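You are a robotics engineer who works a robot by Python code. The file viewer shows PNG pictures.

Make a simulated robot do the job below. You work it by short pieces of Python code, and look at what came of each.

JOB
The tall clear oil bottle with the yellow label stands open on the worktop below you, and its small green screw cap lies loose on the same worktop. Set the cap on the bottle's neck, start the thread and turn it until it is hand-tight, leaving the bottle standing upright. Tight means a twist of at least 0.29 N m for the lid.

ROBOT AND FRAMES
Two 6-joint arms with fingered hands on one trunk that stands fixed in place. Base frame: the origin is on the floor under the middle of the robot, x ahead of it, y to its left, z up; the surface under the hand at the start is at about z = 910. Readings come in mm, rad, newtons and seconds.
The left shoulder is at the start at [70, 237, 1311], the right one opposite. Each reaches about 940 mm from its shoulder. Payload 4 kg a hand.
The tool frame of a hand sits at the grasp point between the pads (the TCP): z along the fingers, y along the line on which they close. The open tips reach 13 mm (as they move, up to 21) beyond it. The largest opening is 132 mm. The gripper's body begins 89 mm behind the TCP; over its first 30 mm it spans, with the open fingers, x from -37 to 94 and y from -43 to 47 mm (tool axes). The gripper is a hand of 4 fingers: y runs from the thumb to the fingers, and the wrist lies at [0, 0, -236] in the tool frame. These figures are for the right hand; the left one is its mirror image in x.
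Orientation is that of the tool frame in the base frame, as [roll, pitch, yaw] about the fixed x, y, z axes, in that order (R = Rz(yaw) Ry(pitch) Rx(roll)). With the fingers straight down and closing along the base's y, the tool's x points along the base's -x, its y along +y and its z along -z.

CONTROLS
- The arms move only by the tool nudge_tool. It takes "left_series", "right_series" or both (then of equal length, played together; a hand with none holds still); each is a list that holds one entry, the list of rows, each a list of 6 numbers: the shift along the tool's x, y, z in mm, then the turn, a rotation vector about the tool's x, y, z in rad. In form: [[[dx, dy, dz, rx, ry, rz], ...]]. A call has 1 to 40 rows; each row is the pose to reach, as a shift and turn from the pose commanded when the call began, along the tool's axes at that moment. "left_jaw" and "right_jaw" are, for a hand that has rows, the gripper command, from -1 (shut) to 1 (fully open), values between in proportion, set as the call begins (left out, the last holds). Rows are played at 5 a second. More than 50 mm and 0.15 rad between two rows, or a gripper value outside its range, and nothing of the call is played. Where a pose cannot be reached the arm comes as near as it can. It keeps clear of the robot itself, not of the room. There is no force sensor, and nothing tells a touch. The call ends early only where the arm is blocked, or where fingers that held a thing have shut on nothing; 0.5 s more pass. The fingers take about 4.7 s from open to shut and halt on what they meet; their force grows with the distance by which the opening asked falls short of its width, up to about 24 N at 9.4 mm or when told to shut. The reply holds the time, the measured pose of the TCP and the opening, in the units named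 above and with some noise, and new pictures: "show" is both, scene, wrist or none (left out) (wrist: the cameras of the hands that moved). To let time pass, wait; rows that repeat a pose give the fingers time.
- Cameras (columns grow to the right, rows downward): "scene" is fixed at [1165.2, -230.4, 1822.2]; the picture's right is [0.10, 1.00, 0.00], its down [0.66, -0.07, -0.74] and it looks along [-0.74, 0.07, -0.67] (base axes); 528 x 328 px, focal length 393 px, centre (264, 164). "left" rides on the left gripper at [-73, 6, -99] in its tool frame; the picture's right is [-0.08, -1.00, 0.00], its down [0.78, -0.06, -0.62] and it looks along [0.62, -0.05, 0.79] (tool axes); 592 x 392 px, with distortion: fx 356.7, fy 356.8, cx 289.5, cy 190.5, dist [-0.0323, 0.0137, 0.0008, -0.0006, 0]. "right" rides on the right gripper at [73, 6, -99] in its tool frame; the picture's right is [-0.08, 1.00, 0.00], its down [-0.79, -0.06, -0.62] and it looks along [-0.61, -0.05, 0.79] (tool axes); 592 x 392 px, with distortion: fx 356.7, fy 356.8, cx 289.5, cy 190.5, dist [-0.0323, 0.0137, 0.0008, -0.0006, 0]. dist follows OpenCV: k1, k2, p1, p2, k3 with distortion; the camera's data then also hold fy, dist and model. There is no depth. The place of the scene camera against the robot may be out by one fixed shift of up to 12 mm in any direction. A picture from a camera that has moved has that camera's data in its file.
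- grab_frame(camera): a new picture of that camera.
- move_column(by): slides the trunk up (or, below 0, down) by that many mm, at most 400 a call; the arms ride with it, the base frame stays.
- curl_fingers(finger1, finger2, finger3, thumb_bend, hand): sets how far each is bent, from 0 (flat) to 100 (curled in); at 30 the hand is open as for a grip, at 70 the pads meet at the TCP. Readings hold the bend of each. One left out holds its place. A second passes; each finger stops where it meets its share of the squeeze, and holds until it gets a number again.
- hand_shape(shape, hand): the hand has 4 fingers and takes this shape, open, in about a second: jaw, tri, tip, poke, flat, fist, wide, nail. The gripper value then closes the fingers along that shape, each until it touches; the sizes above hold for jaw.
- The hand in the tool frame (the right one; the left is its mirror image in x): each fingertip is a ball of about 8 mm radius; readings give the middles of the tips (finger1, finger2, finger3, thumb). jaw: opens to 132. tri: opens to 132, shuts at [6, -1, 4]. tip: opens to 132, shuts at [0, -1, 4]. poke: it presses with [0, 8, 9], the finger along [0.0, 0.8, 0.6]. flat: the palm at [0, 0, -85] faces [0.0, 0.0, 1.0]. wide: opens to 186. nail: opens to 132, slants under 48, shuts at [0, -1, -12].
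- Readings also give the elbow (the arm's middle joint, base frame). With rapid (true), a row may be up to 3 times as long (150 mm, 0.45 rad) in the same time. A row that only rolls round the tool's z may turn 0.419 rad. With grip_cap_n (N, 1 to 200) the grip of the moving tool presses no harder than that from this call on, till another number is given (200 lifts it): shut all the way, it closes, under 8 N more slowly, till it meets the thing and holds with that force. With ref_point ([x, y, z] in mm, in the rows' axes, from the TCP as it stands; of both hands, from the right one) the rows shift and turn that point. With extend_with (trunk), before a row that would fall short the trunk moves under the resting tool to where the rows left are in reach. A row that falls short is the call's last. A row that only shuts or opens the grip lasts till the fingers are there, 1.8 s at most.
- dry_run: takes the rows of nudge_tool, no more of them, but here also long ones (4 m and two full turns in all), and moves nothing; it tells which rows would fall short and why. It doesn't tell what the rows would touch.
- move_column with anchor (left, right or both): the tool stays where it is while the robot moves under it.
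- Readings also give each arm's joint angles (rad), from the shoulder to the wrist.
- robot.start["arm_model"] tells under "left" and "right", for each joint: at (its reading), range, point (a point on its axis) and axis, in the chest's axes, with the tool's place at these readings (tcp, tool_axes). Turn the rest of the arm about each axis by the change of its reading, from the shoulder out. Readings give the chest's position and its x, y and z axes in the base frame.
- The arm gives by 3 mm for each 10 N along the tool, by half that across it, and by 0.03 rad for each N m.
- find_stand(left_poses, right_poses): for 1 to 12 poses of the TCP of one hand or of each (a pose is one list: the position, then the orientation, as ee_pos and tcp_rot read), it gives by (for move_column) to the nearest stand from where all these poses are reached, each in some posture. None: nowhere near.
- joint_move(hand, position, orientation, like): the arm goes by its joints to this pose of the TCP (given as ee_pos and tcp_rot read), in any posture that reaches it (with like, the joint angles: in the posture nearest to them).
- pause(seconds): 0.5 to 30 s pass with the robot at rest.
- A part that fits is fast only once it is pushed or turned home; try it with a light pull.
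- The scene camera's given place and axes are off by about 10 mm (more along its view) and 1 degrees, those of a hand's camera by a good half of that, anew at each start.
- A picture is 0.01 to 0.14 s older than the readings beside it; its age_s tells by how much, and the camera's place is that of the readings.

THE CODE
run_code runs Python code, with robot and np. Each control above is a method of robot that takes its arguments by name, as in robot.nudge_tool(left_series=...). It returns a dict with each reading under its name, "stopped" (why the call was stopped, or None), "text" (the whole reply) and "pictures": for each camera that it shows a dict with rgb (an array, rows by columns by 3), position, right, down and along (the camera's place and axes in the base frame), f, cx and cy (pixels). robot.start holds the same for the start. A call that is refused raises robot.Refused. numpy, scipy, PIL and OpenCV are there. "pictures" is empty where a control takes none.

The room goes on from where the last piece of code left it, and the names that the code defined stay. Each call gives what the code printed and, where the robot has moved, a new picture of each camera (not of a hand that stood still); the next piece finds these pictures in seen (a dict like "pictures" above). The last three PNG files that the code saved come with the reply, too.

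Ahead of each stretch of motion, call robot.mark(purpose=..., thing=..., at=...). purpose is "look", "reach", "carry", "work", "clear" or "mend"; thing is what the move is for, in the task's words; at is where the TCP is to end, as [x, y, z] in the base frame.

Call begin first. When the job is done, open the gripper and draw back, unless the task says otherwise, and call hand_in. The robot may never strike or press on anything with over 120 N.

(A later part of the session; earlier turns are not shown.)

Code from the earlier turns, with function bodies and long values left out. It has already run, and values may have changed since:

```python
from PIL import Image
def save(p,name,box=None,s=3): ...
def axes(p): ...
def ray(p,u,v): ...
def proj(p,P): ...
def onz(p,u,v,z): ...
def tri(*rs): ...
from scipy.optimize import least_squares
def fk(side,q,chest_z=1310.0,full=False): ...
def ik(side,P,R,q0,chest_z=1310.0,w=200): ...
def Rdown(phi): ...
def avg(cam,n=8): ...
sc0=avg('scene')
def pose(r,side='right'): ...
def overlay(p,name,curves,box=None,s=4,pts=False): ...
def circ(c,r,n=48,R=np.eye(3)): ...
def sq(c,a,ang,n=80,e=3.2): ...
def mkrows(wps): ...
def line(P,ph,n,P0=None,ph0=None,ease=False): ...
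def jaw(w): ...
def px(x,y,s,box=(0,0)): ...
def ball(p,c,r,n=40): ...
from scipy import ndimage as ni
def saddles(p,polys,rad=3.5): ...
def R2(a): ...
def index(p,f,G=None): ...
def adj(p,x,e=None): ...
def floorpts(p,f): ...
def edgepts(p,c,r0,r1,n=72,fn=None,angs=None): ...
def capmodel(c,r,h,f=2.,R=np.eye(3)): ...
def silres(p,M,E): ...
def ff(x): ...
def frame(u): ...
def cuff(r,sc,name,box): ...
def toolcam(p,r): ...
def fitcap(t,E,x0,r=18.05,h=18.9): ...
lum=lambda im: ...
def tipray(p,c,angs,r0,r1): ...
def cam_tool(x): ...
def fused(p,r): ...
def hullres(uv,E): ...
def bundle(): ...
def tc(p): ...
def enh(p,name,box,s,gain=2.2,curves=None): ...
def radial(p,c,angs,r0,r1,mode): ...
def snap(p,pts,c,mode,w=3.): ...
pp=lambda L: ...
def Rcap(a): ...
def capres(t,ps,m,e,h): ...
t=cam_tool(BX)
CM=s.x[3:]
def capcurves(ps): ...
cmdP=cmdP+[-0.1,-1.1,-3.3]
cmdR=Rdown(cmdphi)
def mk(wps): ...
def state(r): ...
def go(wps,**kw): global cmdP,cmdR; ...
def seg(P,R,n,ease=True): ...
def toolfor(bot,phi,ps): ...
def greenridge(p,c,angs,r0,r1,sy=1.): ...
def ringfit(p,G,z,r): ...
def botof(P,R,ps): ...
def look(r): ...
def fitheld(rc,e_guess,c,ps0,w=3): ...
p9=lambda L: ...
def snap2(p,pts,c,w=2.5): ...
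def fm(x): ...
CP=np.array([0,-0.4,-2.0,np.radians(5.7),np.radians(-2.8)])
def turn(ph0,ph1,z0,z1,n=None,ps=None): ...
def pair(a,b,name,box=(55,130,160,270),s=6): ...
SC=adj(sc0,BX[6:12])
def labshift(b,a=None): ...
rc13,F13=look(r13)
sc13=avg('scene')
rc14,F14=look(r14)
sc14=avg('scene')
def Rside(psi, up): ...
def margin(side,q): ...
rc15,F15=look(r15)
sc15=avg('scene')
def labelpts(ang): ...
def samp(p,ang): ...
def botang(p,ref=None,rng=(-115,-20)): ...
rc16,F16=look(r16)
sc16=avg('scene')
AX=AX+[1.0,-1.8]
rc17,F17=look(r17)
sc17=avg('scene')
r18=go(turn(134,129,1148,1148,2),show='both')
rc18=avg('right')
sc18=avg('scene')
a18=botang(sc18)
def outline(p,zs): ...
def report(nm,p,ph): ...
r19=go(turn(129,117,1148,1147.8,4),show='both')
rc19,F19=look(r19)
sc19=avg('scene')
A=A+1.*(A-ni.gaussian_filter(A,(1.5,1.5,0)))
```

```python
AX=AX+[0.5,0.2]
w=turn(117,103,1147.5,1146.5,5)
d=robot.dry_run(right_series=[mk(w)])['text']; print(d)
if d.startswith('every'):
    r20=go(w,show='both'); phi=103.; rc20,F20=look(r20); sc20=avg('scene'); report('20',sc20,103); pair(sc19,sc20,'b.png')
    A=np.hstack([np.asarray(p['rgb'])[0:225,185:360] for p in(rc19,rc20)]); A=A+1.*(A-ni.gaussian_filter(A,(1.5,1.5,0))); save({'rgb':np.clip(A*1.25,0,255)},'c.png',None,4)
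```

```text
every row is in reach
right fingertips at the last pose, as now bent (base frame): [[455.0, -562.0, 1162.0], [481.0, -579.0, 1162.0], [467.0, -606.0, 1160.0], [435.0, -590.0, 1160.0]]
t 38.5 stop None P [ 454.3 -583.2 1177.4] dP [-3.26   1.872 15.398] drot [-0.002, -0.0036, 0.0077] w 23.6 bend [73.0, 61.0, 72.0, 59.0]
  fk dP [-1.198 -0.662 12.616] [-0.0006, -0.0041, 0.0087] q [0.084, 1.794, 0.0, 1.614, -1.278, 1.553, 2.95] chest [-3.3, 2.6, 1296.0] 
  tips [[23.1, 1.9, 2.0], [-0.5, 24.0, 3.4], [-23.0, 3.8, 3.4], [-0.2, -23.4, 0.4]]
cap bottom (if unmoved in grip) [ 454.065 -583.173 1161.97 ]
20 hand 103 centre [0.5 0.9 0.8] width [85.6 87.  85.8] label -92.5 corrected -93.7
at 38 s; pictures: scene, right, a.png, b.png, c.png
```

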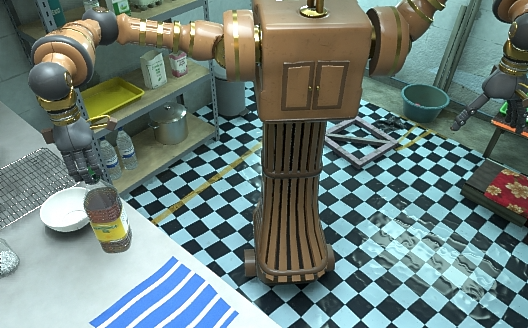

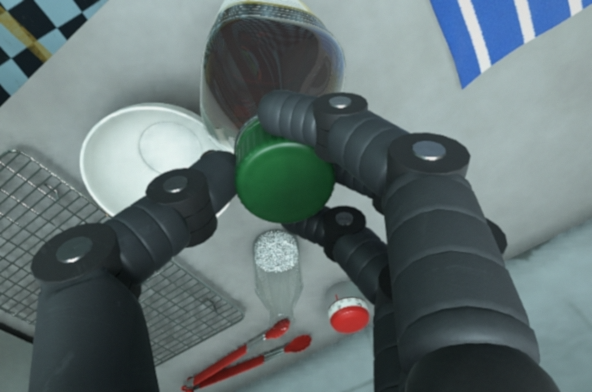

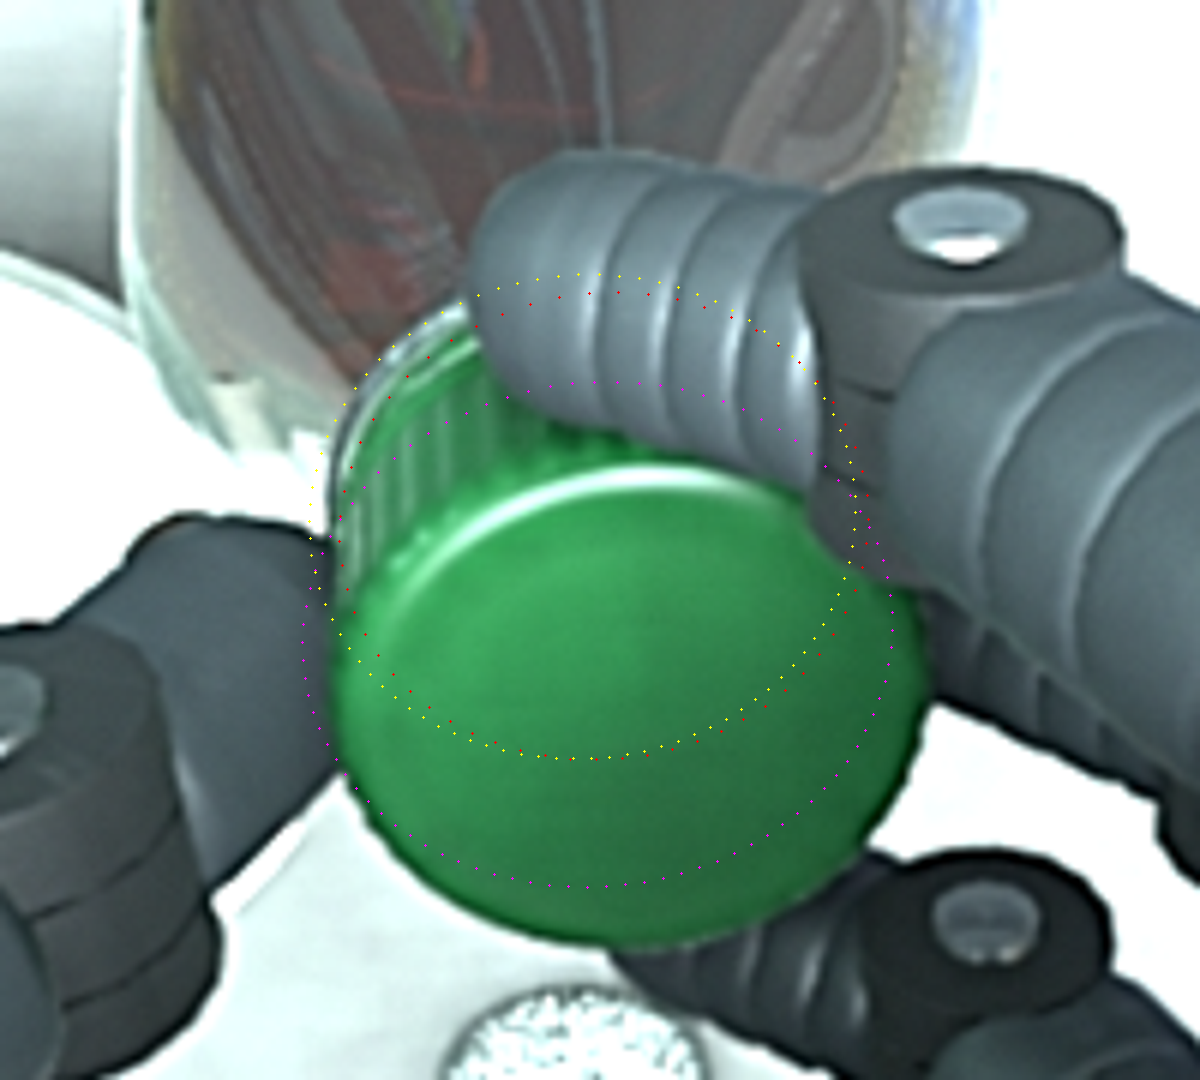

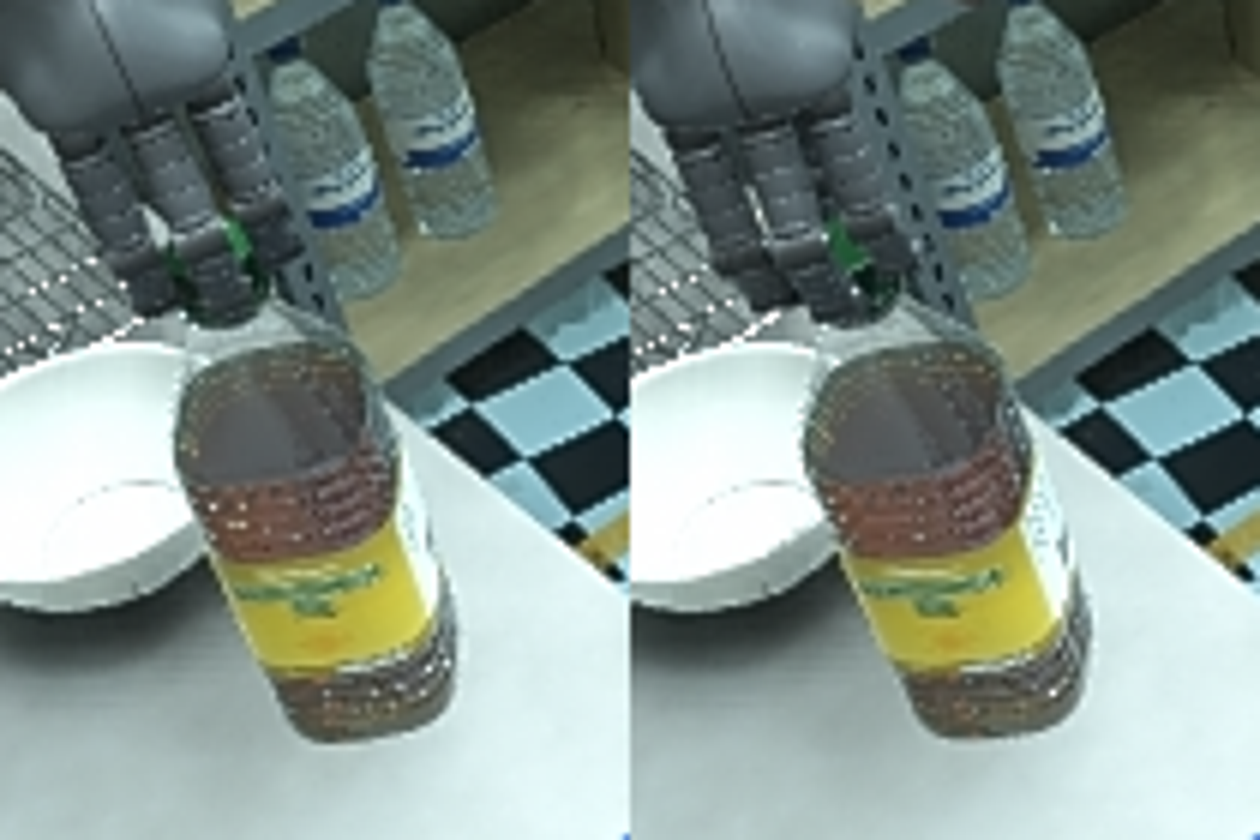

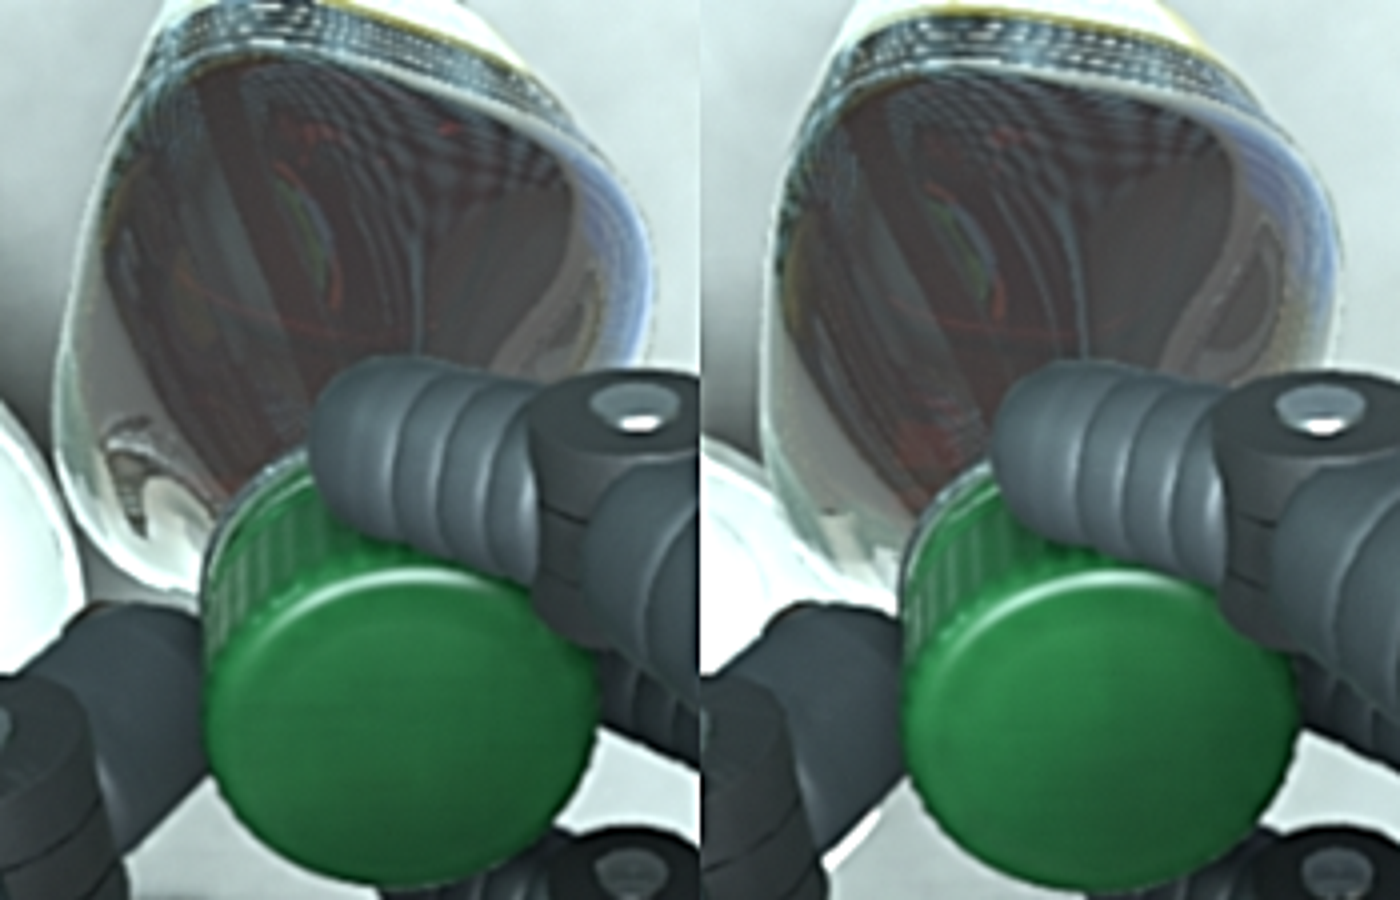

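```python
base=p9([(312,620),(316,700),(350,780),(400,840),(470,885),(540,905),(580,909),(660,906),(740,880),(830,805),(868,745),(892,660)])
strips=[]
for nm,rc,off in(('13',rc13,(0,0)),('14',rc14,(0,0)),('15',rc15,(.5,1.3)),('16',rc16,(3,2)),('17',rc17,(4.5,3.7)),('18',rc18,(4.5,4.5)),('19',rc19,(4.8,5.2)),('20',rc20,(4.8,6.3))):
    e=snap(rc,np.array(base)+off,np.array((280,175))+off,'edge',2.5)
    s=least_squares(lambda x:capres(t,np.r_[-.5,x,CP[3:]],CM,e,[]),[0,-3.],loss='soft_l1',f_scale=.3); ps=np.r_[-.5,s.x,CP[3:]]
    R=Rcap(ps[3:]); th=np.radians(np.arange(-70,-10,.25)); im=np.asarray(rc['rgb'],float)[...,0]; rows=[]
    for h in np.arange(5,13,.2):
        uv=proj(t,ps[:3]-R[:,2]*h+18.2*(np.outer(np.cos(th),R[:,0])-np.outer(np.sin(th),R[:,1]))); rows.append(ni.map_coordinates(im,uv[:,::-1].T,order=3))
    rows=np.array(rows); rows-=ni.gaussian_filter1d(rows,20,axis=1); pr=rows.mean(0)[30:190]; tt=th[30:190]
    sp=[abs((pr*np.hanning(len(pr)))@np.exp(1j*n*tt)) for n in range(25,60)]
    print(nm,'cap y,z',s.x,'n',25+int(np.argmax(sp)),'phase deg',round(np.degrees(np.angle((pr*np.hanning(len(pr)))@np.exp(1j*40*(tt-tt.mean()))))/40,1))
    strips.append(np.clip(128+rows/rows[:,30:190].std()*40,0,255))
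Image.fromarray(np.vstack(strips).astype(np.uint8)).resize((960,960)).save('a.png')
```

```text
13 cap y,z [ 0.214 -2.495] n 39 phase deg 2.6
14 cap y,z [ 0.107 -3.063] n 39 phase deg 1.5
15 cap y,z [ 0.137 -3.741] n 39 phase deg 2.5
16 cap y,z [ 1.246 -4.221] n 38 phase deg -0.6
17 cap y,z [ 1.909 -5.441] n 38 phase deg -0.9
18 cap y,z [ 1.988 -5.996] n 38 phase deg -2.4
19 cap y,z [ 2.076 -6.518] n 38 phase deg -3.8
20 cap y,z [ 1.919 -7.163] n 39 phase deg 1.6
at 38 s; pictures: a.png
```

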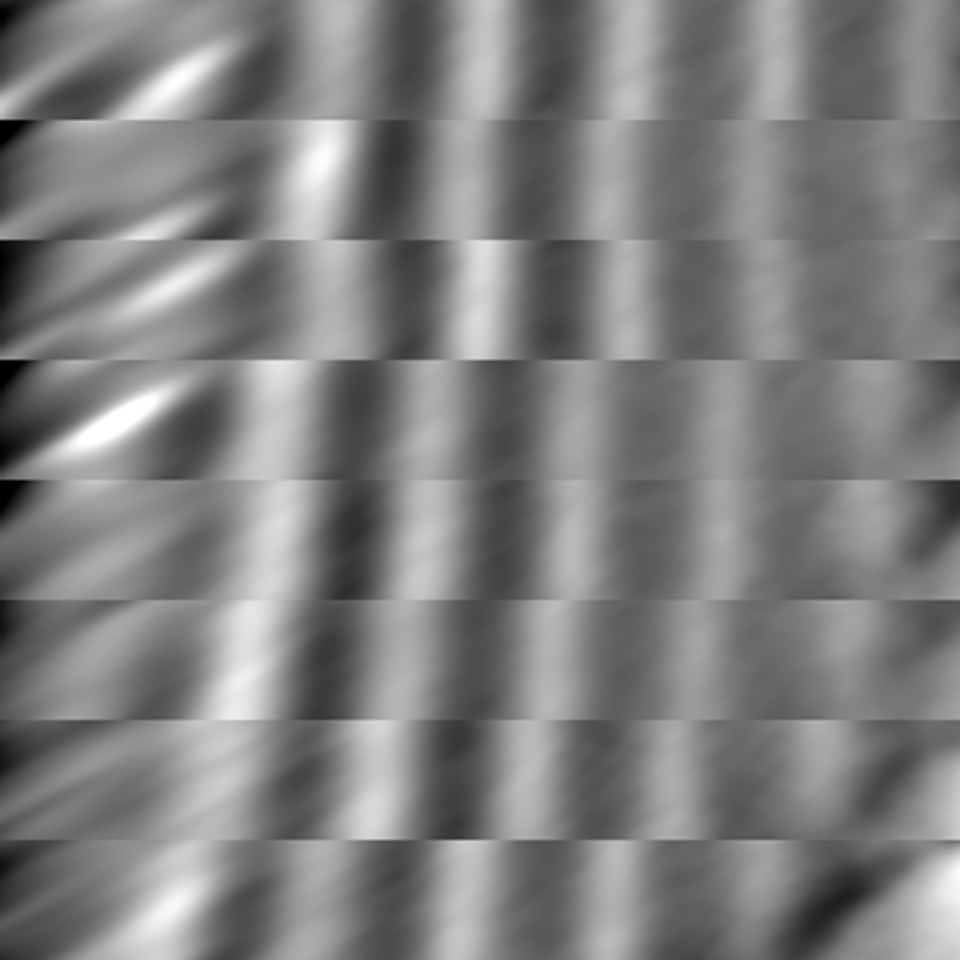

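```python
AX=np.array([455.3,-583.4])
robot.mark(purpose='mend',thing='oil bottle',at=toolfor((*AX,1169),180,CP)[0].tolist())
r21=go(seg(*toolfor((*AX,1172),103,CP),6,False),show='both'); rc21,F21=look(r21); sc21=avg('scene'); pair(sc20,sc21,'b.png'); print(r21['chest axes'],r20['chest axes'])
```

```text
t 40.1 stop None P [ 455.  -583.9 1185.1] dP [-0.86  -0.728 -2.402] drot [0.0009, -0.0029, -0.0013] w 20.9 bend [72.0, 60.0, 72.0, 60.0]
  fk dP [-0.72  -0.051 -1.957] [0.0003, -0.0014, -0.0006] q [0.082, 1.826, 0.0, 1.613, -1.246, 1.552, 2.958] chest [2.1, -1.1, 1297.0] 
  tips [[22.8, 3.7, 4.2], [-0.1, 24.2, 5.3], [-22.7, 4.4, 3.5], [-0.3, -23.6, 1.4]]
cap bottom (if unmoved in grip) [ 455.096 -583.948 1169.656]
[[1.0, 0.0, -0.0008], [0.0, 1.0, 0.0006], [0.0008, -0.0006, 1.0]] [[1.0, 0.0, 0.0021], [0.0, 1.0, -0.0026], [-0.0021, 0.0026, 1.0]]
at 40 s; pictures: scene, right, left, a.png, b.png
```

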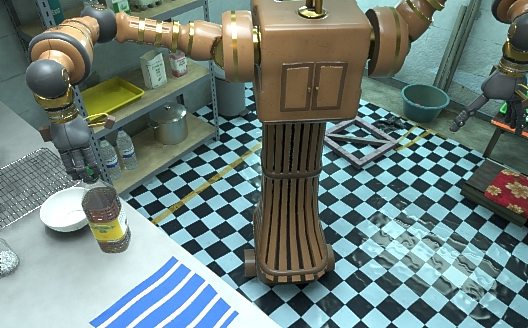

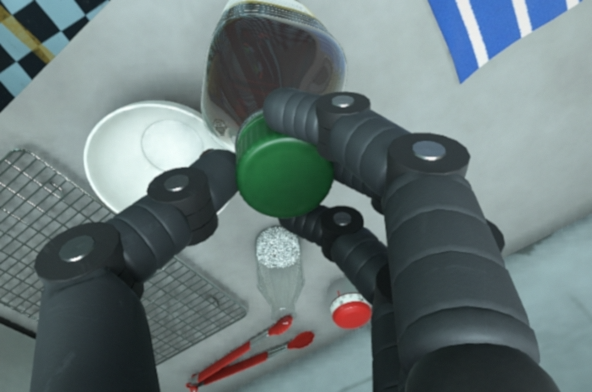

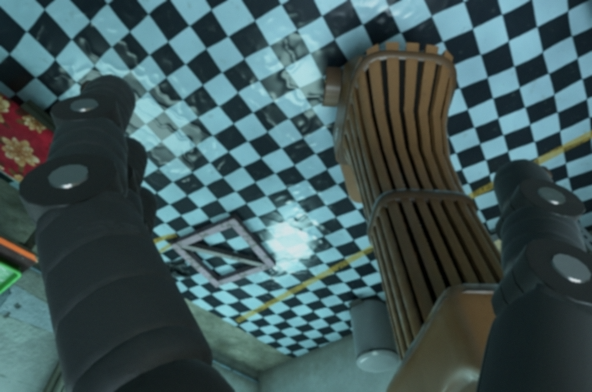

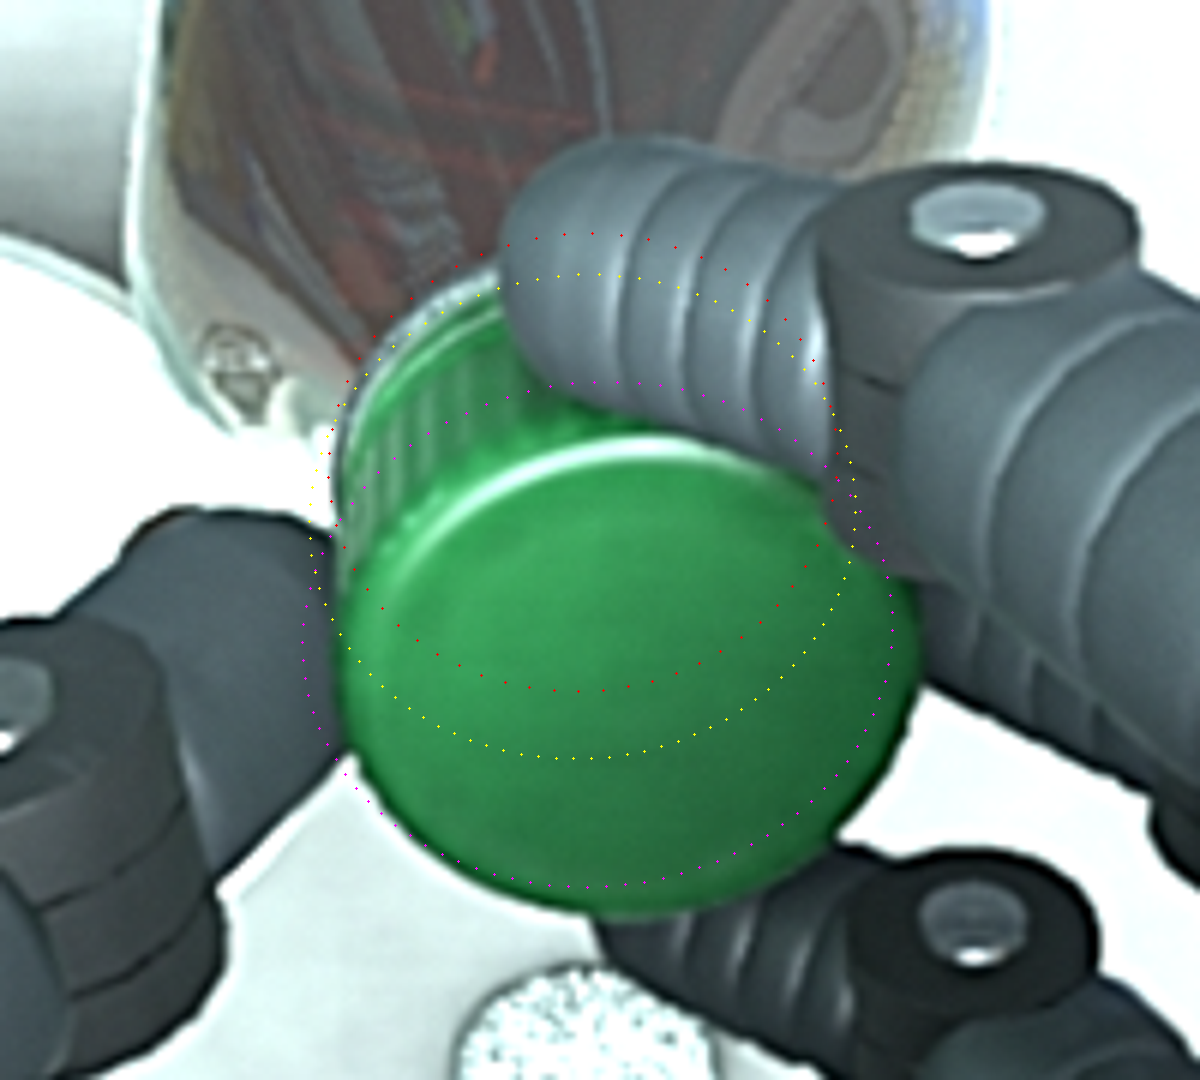

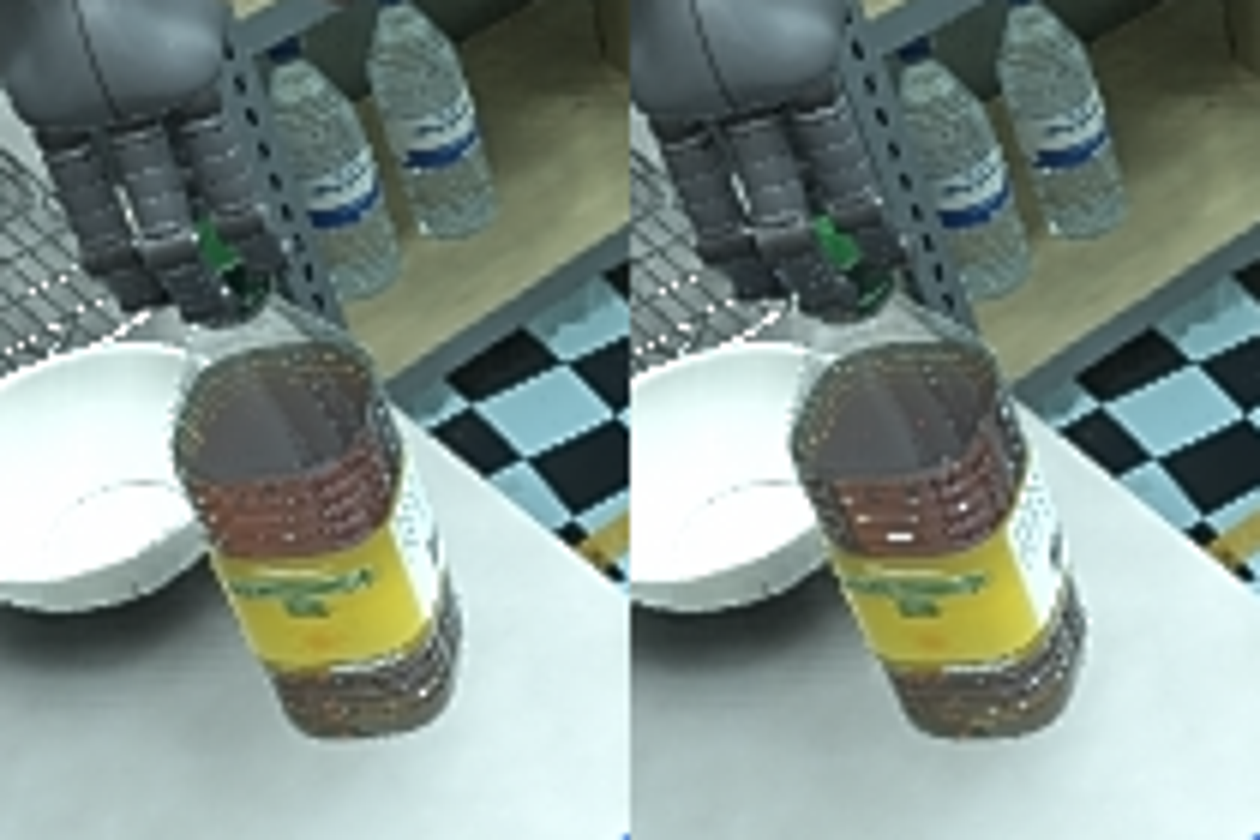

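```python
CP=np.array([-0.3,1.8,-3.6,np.radians(5.7),np.radians(-2.8)])
b=botof(cmdP,cmdR,CP); print(b)
AX=np.array([456.5,-583.2])
n=10; w=[]
for i in range(1,n+1):
    s_=i/n; xy=b[:2]+(AX-b[:2])*s_
    w.append(toolfor((*xy,b[2]+min(i,2)*1.0),103+78*s_,CP))
w+=[toolfor((*AX,z),181,CP) for z in (1173,1170.5,1168,1165.5,1163)]
robot.mark(purpose='mend',thing='oil bottle',at=w[-1][0].tolist())
r22=go(w,show='both'); phi=181.; rc22,F22=look(r22); sc22=avg('scene'); pair(sc0,sc22,'b.png'); print(botang(sc22,rng=(-60,0)),outline(sc22,(935,955,1065)))
```

```text
[ 457.365 -583.316 1173.794]
t 43.6 stop None P [ 455.4 -584.2 1181. ] dP [-0.646  0.443  4.292] drot [-0.0049, -0.0019, -0.0001] w 19.9 bend [72.0, 60.0, 72.0, 60.0]
  fk dP [-0.271  0.264  2.968] [-0.0029, -0.0045, -0.002] q [-0.178, 2.04, 0.0, 1.496, -0.998, 1.48, 1.477] chest [0.2, 0.6, 1295.5] 
  tips [[22.8, 3.7, 4.2], [-0.8, 23.8, 5.5], [-23.7, 3.4, 3.9], [-0.3, -23.6, 1.4]]
cap bottom (if unmoved in grip) [ 456.327 -582.681 1167.129]
(np.float64(-19.25), np.float64(0.932)) [[-1.7 87.4]
 [-1.3 89.8]
 [-1.  88. ]]
at 44 s; pictures: scene, right, a.png, b.png
```

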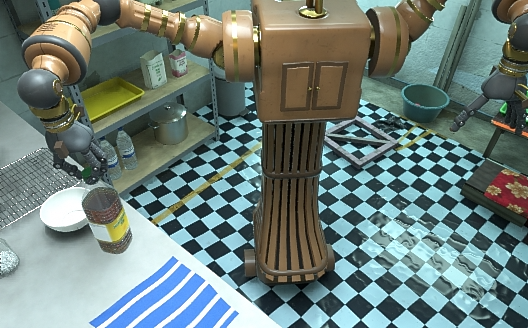

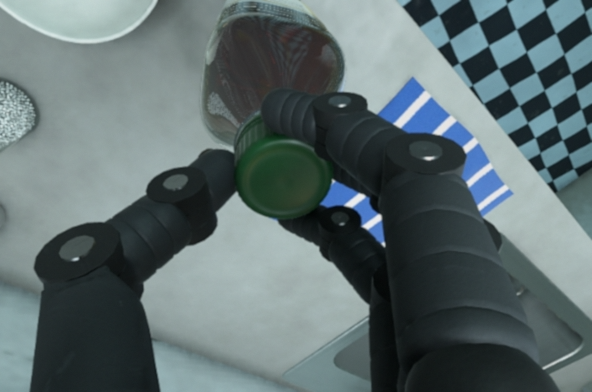

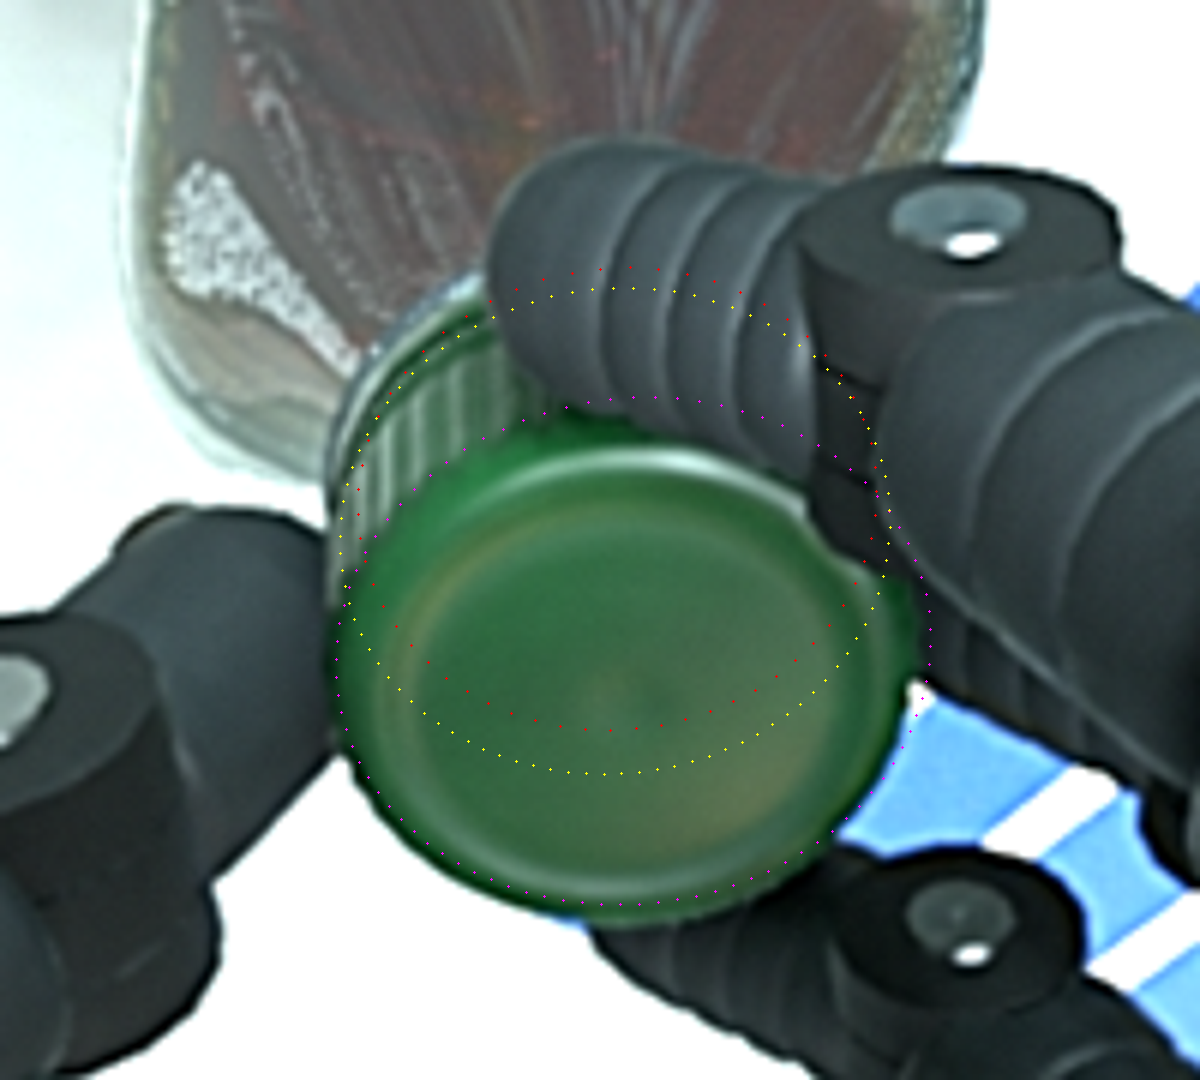

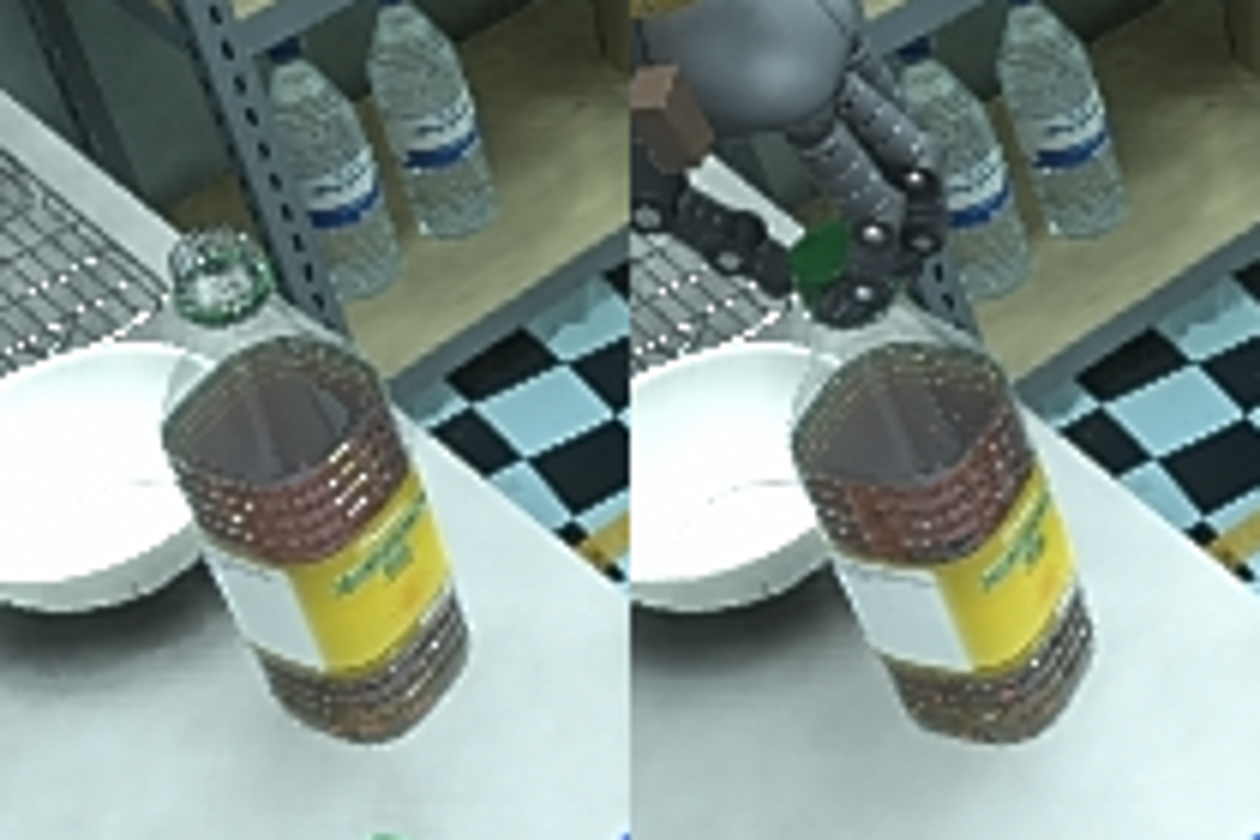

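```python
AX0=AX.copy(); AX=AX0+[2.6,-4.6]
robot.mark(purpose='work',thing='green screw cap',at=toolfor((*AX0,1163),160,CP)[0].tolist())
r23=go(seg(*toolfor((*AX,1142),181,CP),7,False),show='both'); rc23,F23=look(r23); sc23=avg('scene'); pair(sc22,sc23,'b.png'); print(botang(sc23,rng=(-60,0)),outline(sc23,(935,955,1065)))
```

```text
t 45.4 stop None P [ 456.  -585.5 1177.2] dP [-2.646  3.743 21.492] drot [-0.0128, -0.007, -0.0027] w 22.6 bend [73.0, 61.0, 73.0, 60.0]
  fk dP [ 0.194 -0.67  16.81 ] [-0.0075, -0.0062, -0.0016] q [-0.204, 2.042, 0.0, 1.48, -0.997, 1.461, 1.461] chest [-2.6, 4.8, 1296.4] 
  tips [[23.5, 1.8, 2.1], [0.5, 23.6, 4.9], [-23.2, 3.0, 3.1], [0.0, -23.3, 1.9]]
cap bottom (if unmoved in grip) [ 456.389 -584.233 1163.091]
(np.float64(-19.25), np.float64(0.934)) [[-1.75 87.5 ]
 [-1.55 89.5 ]
 [-1.5  87.8 ]]
at 45 s; pictures: scene, right, left, a.png, b.png
```

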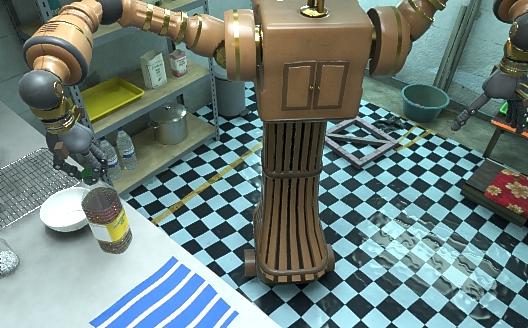

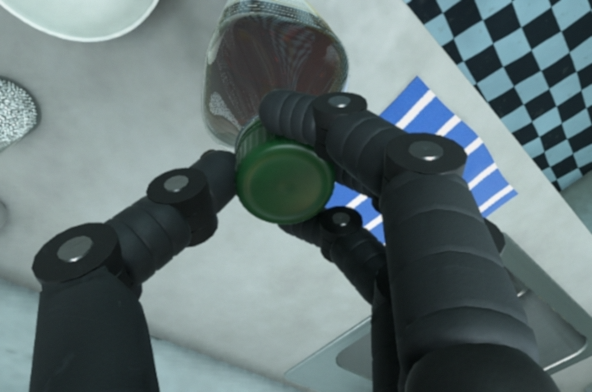

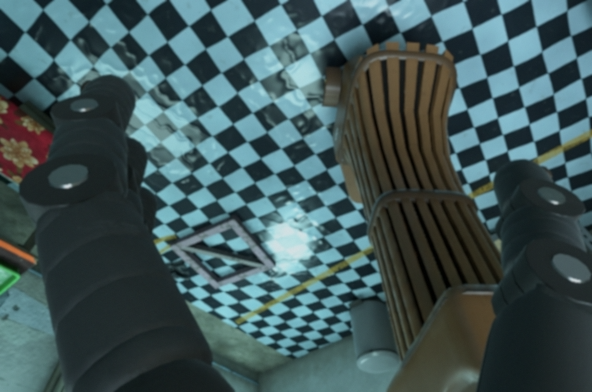

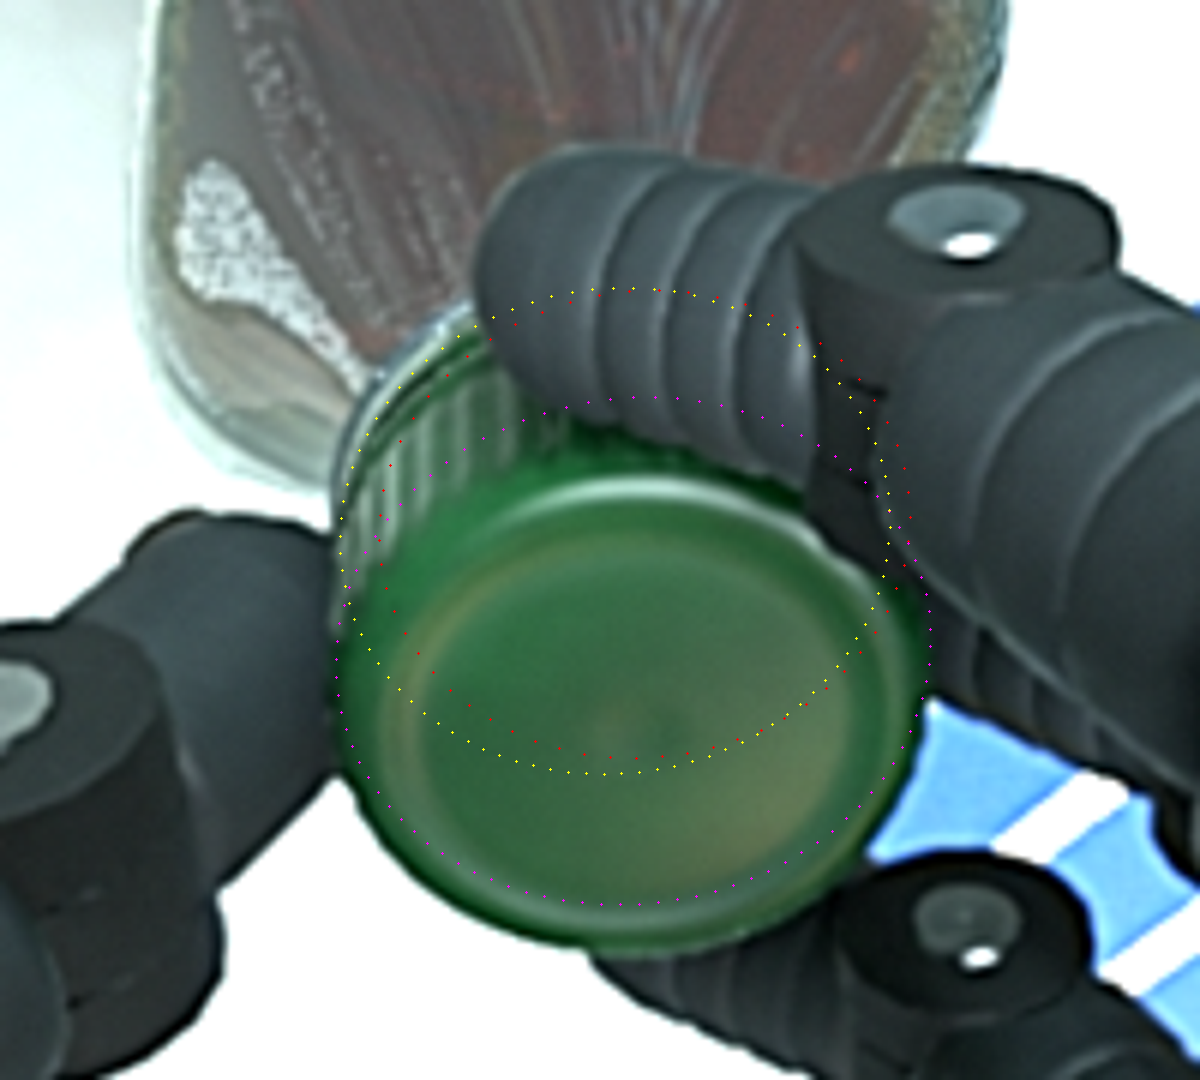

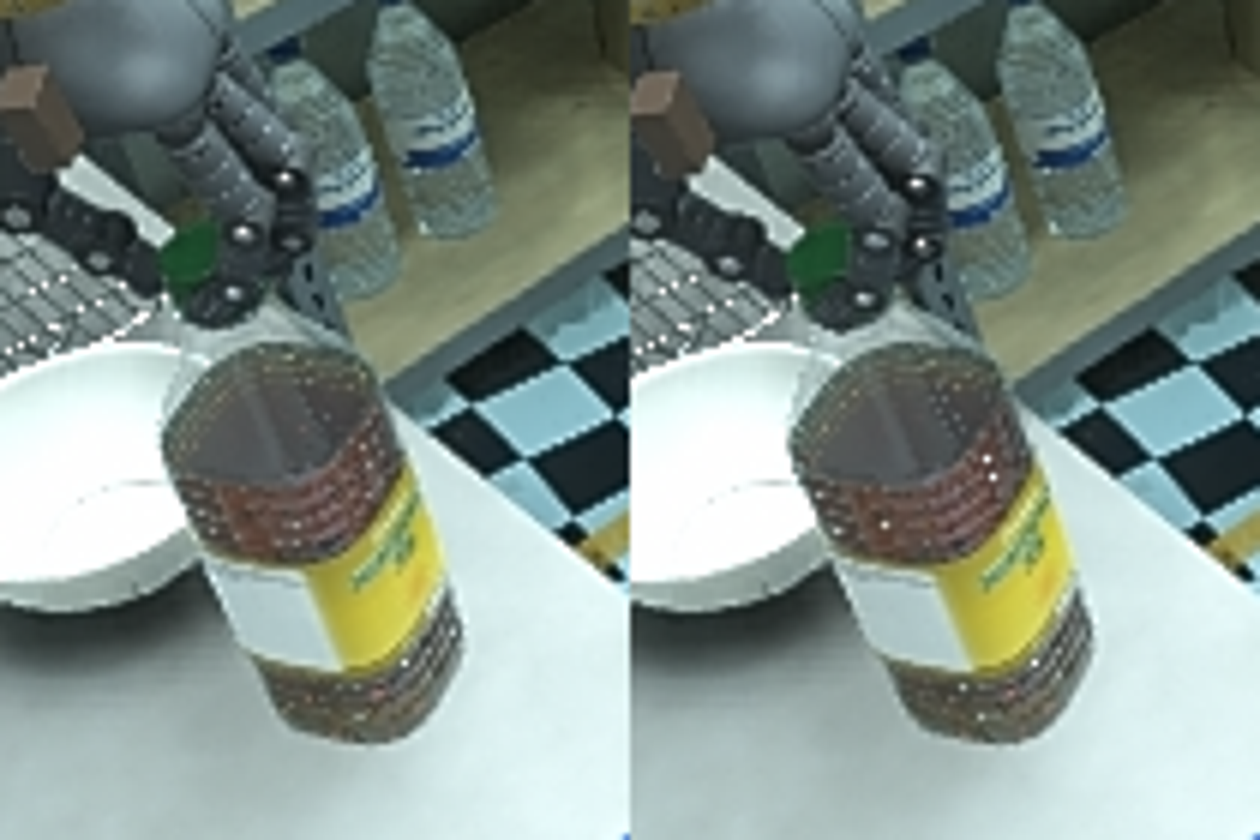

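```python
r24=go(turn(181,166,1142,1141.5,5),show='both'); phi=166.; rc24,F24=look(r24); sc24=avg('scene'); pair(sc23,sc24,'b.png'); print(botang(sc24,rng=(-60,0)),outline(sc24,(935,955,1065)))
```

```text
t 46.7 stop None P [ 457.  -586.5 1176.8] dP [-1.288  2.576 21.592] drot [-0.0057, -0.0067, 0.0155] w 22.8 bend [74.0, 60.0, 72.0, 60.0]
  fk dP [ 0.571 -0.949 16.205] [-0.0016, -0.0058, 0.0173] q [-0.171, 2.007, 0.0, 1.489, -1.018, 1.463, 1.71] chest [-2.6, 3.6, 1296.2] 
  tips [[23.4, 0.3, 1.9], [0.5, 23.6, 4.9], [-22.7, 5.1, 3.5], [-0.2, -23.3, 1.1]]
cap bottom (if unmoved in grip) [ 457.964 -585.042 1162.697]
(np.float64(-23.0), np.float64(0.942)) [[-2.1  87.8 ]
 [-1.55 89.1 ]
 [-1.9  88.2 ]]
at 47 s; pictures: scene, right, a.png, b.png
```

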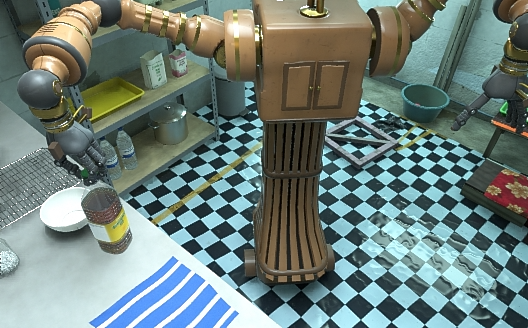

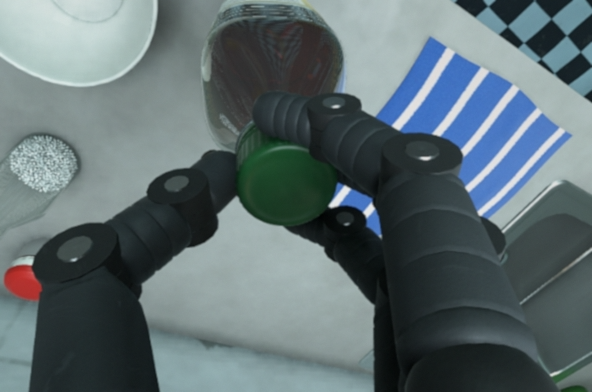

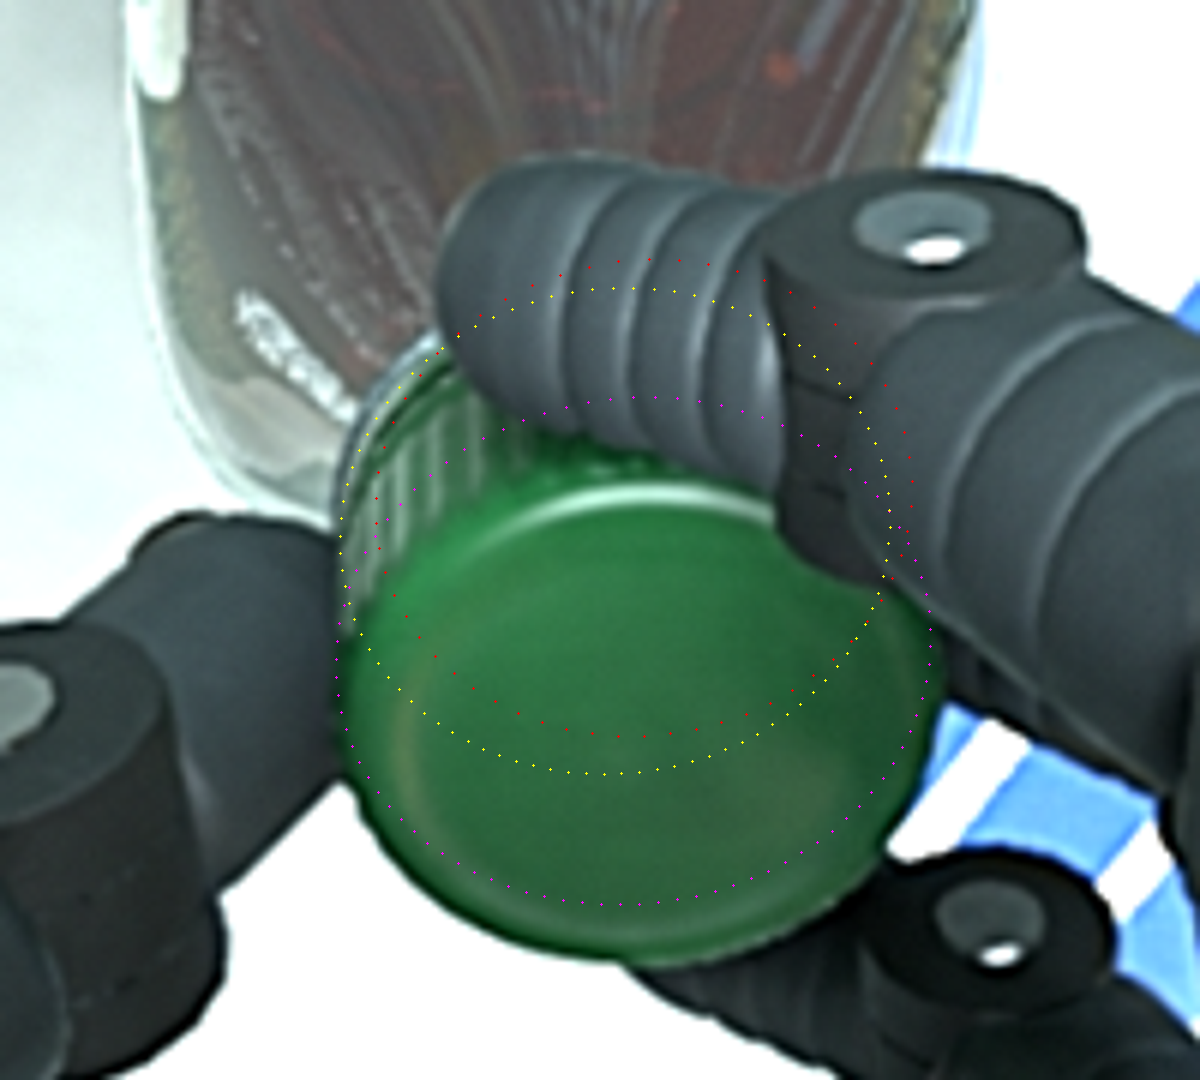

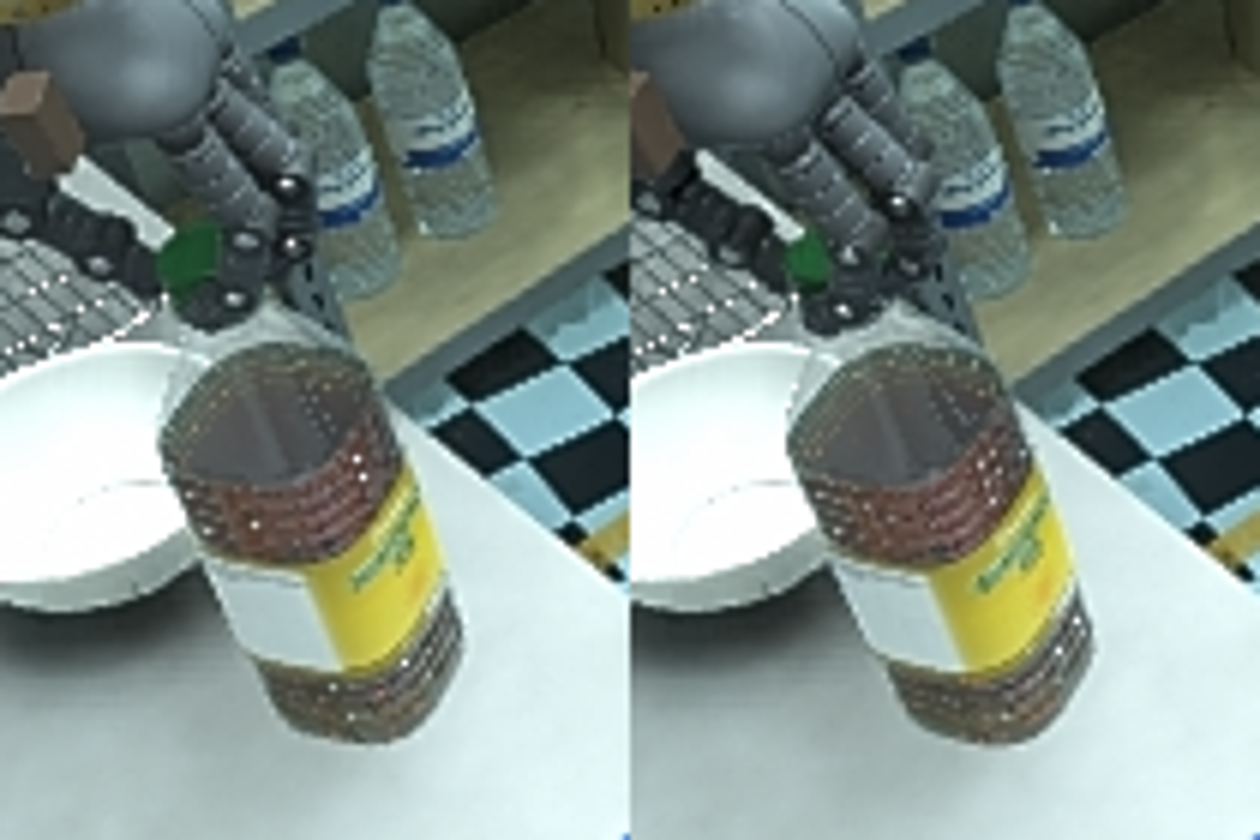

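```python
AX=np.array([457.1,-584.6])
robot.mark(purpose='clear',thing='green screw cap',at=[450,-540,1320])
r25=go(seg(*toolfor((*AX,1165),166,CP),6,False),show='none')
r26=robot.curl_fingers(finger1=56,finger3=56,hand='right'); state(r26)
rc26,F26=look(r26); sc26=avg('scene'); pair(sc24,sc26,'b.png'); print(botang(sc26,rng=(-60,0)),outline(sc26,(935,955,1065)))
```

```text
t 48.2 stop None P [ 456.5 -586.6 1179.7] dP [ 0.212 -0.724  0.992] drot [0.002, -0.0003, 0.0002] w 20.6 bend [73.0, 60.0, 72.0, 60.0]
  fk dP [-1.547  0.157  0.633] [0.0017, -0.0002, -0.0014] q [-0.141, 2.002, 0.0, 1.503, -1.023, 1.489, 1.744] chest [0.0, -1.4, 1295.3] 
  tips [[23.4, 1.0, 3.3], [-0.3, 23.7, 5.8], [-22.9, 3.9, 4.1], [0.4, -23.7, 2.2]]
t 49.5 stop None P [ 456.4 -586.4 1179.7] dP [ 0.112 -0.524  0.992] drot [0.0049, -0.001, -0.0029] w 38.6 bend [57.0, 58.0, 57.0, 62.0]
  fk dP [-1.645  0.279 -0.058] [0.0037, -0.0002, -0.0016] q [-0.141, 2.0, 0.0, 1.503, -1.023, 1.489, 1.744] chest [-0.1, -1.2, 1295.4] 
  tips [[23.1, 28.5, 8.2], [0.3, 27.6, 5.6], [-22.7, 30.1, 5.6], [0.2, -19.6, 2.6]]
cap bottom (if unmoved in grip) [ 457.064 -584.84  1165.594]
(np.float64(-29.5), np.float64(0.947)) [[-1.45 87.9 ]
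 [-0.7  90.  ]
 [ 0.25 87.9 ]]
at 49 s; pictures: scene, right, left, a.png, b.png
```

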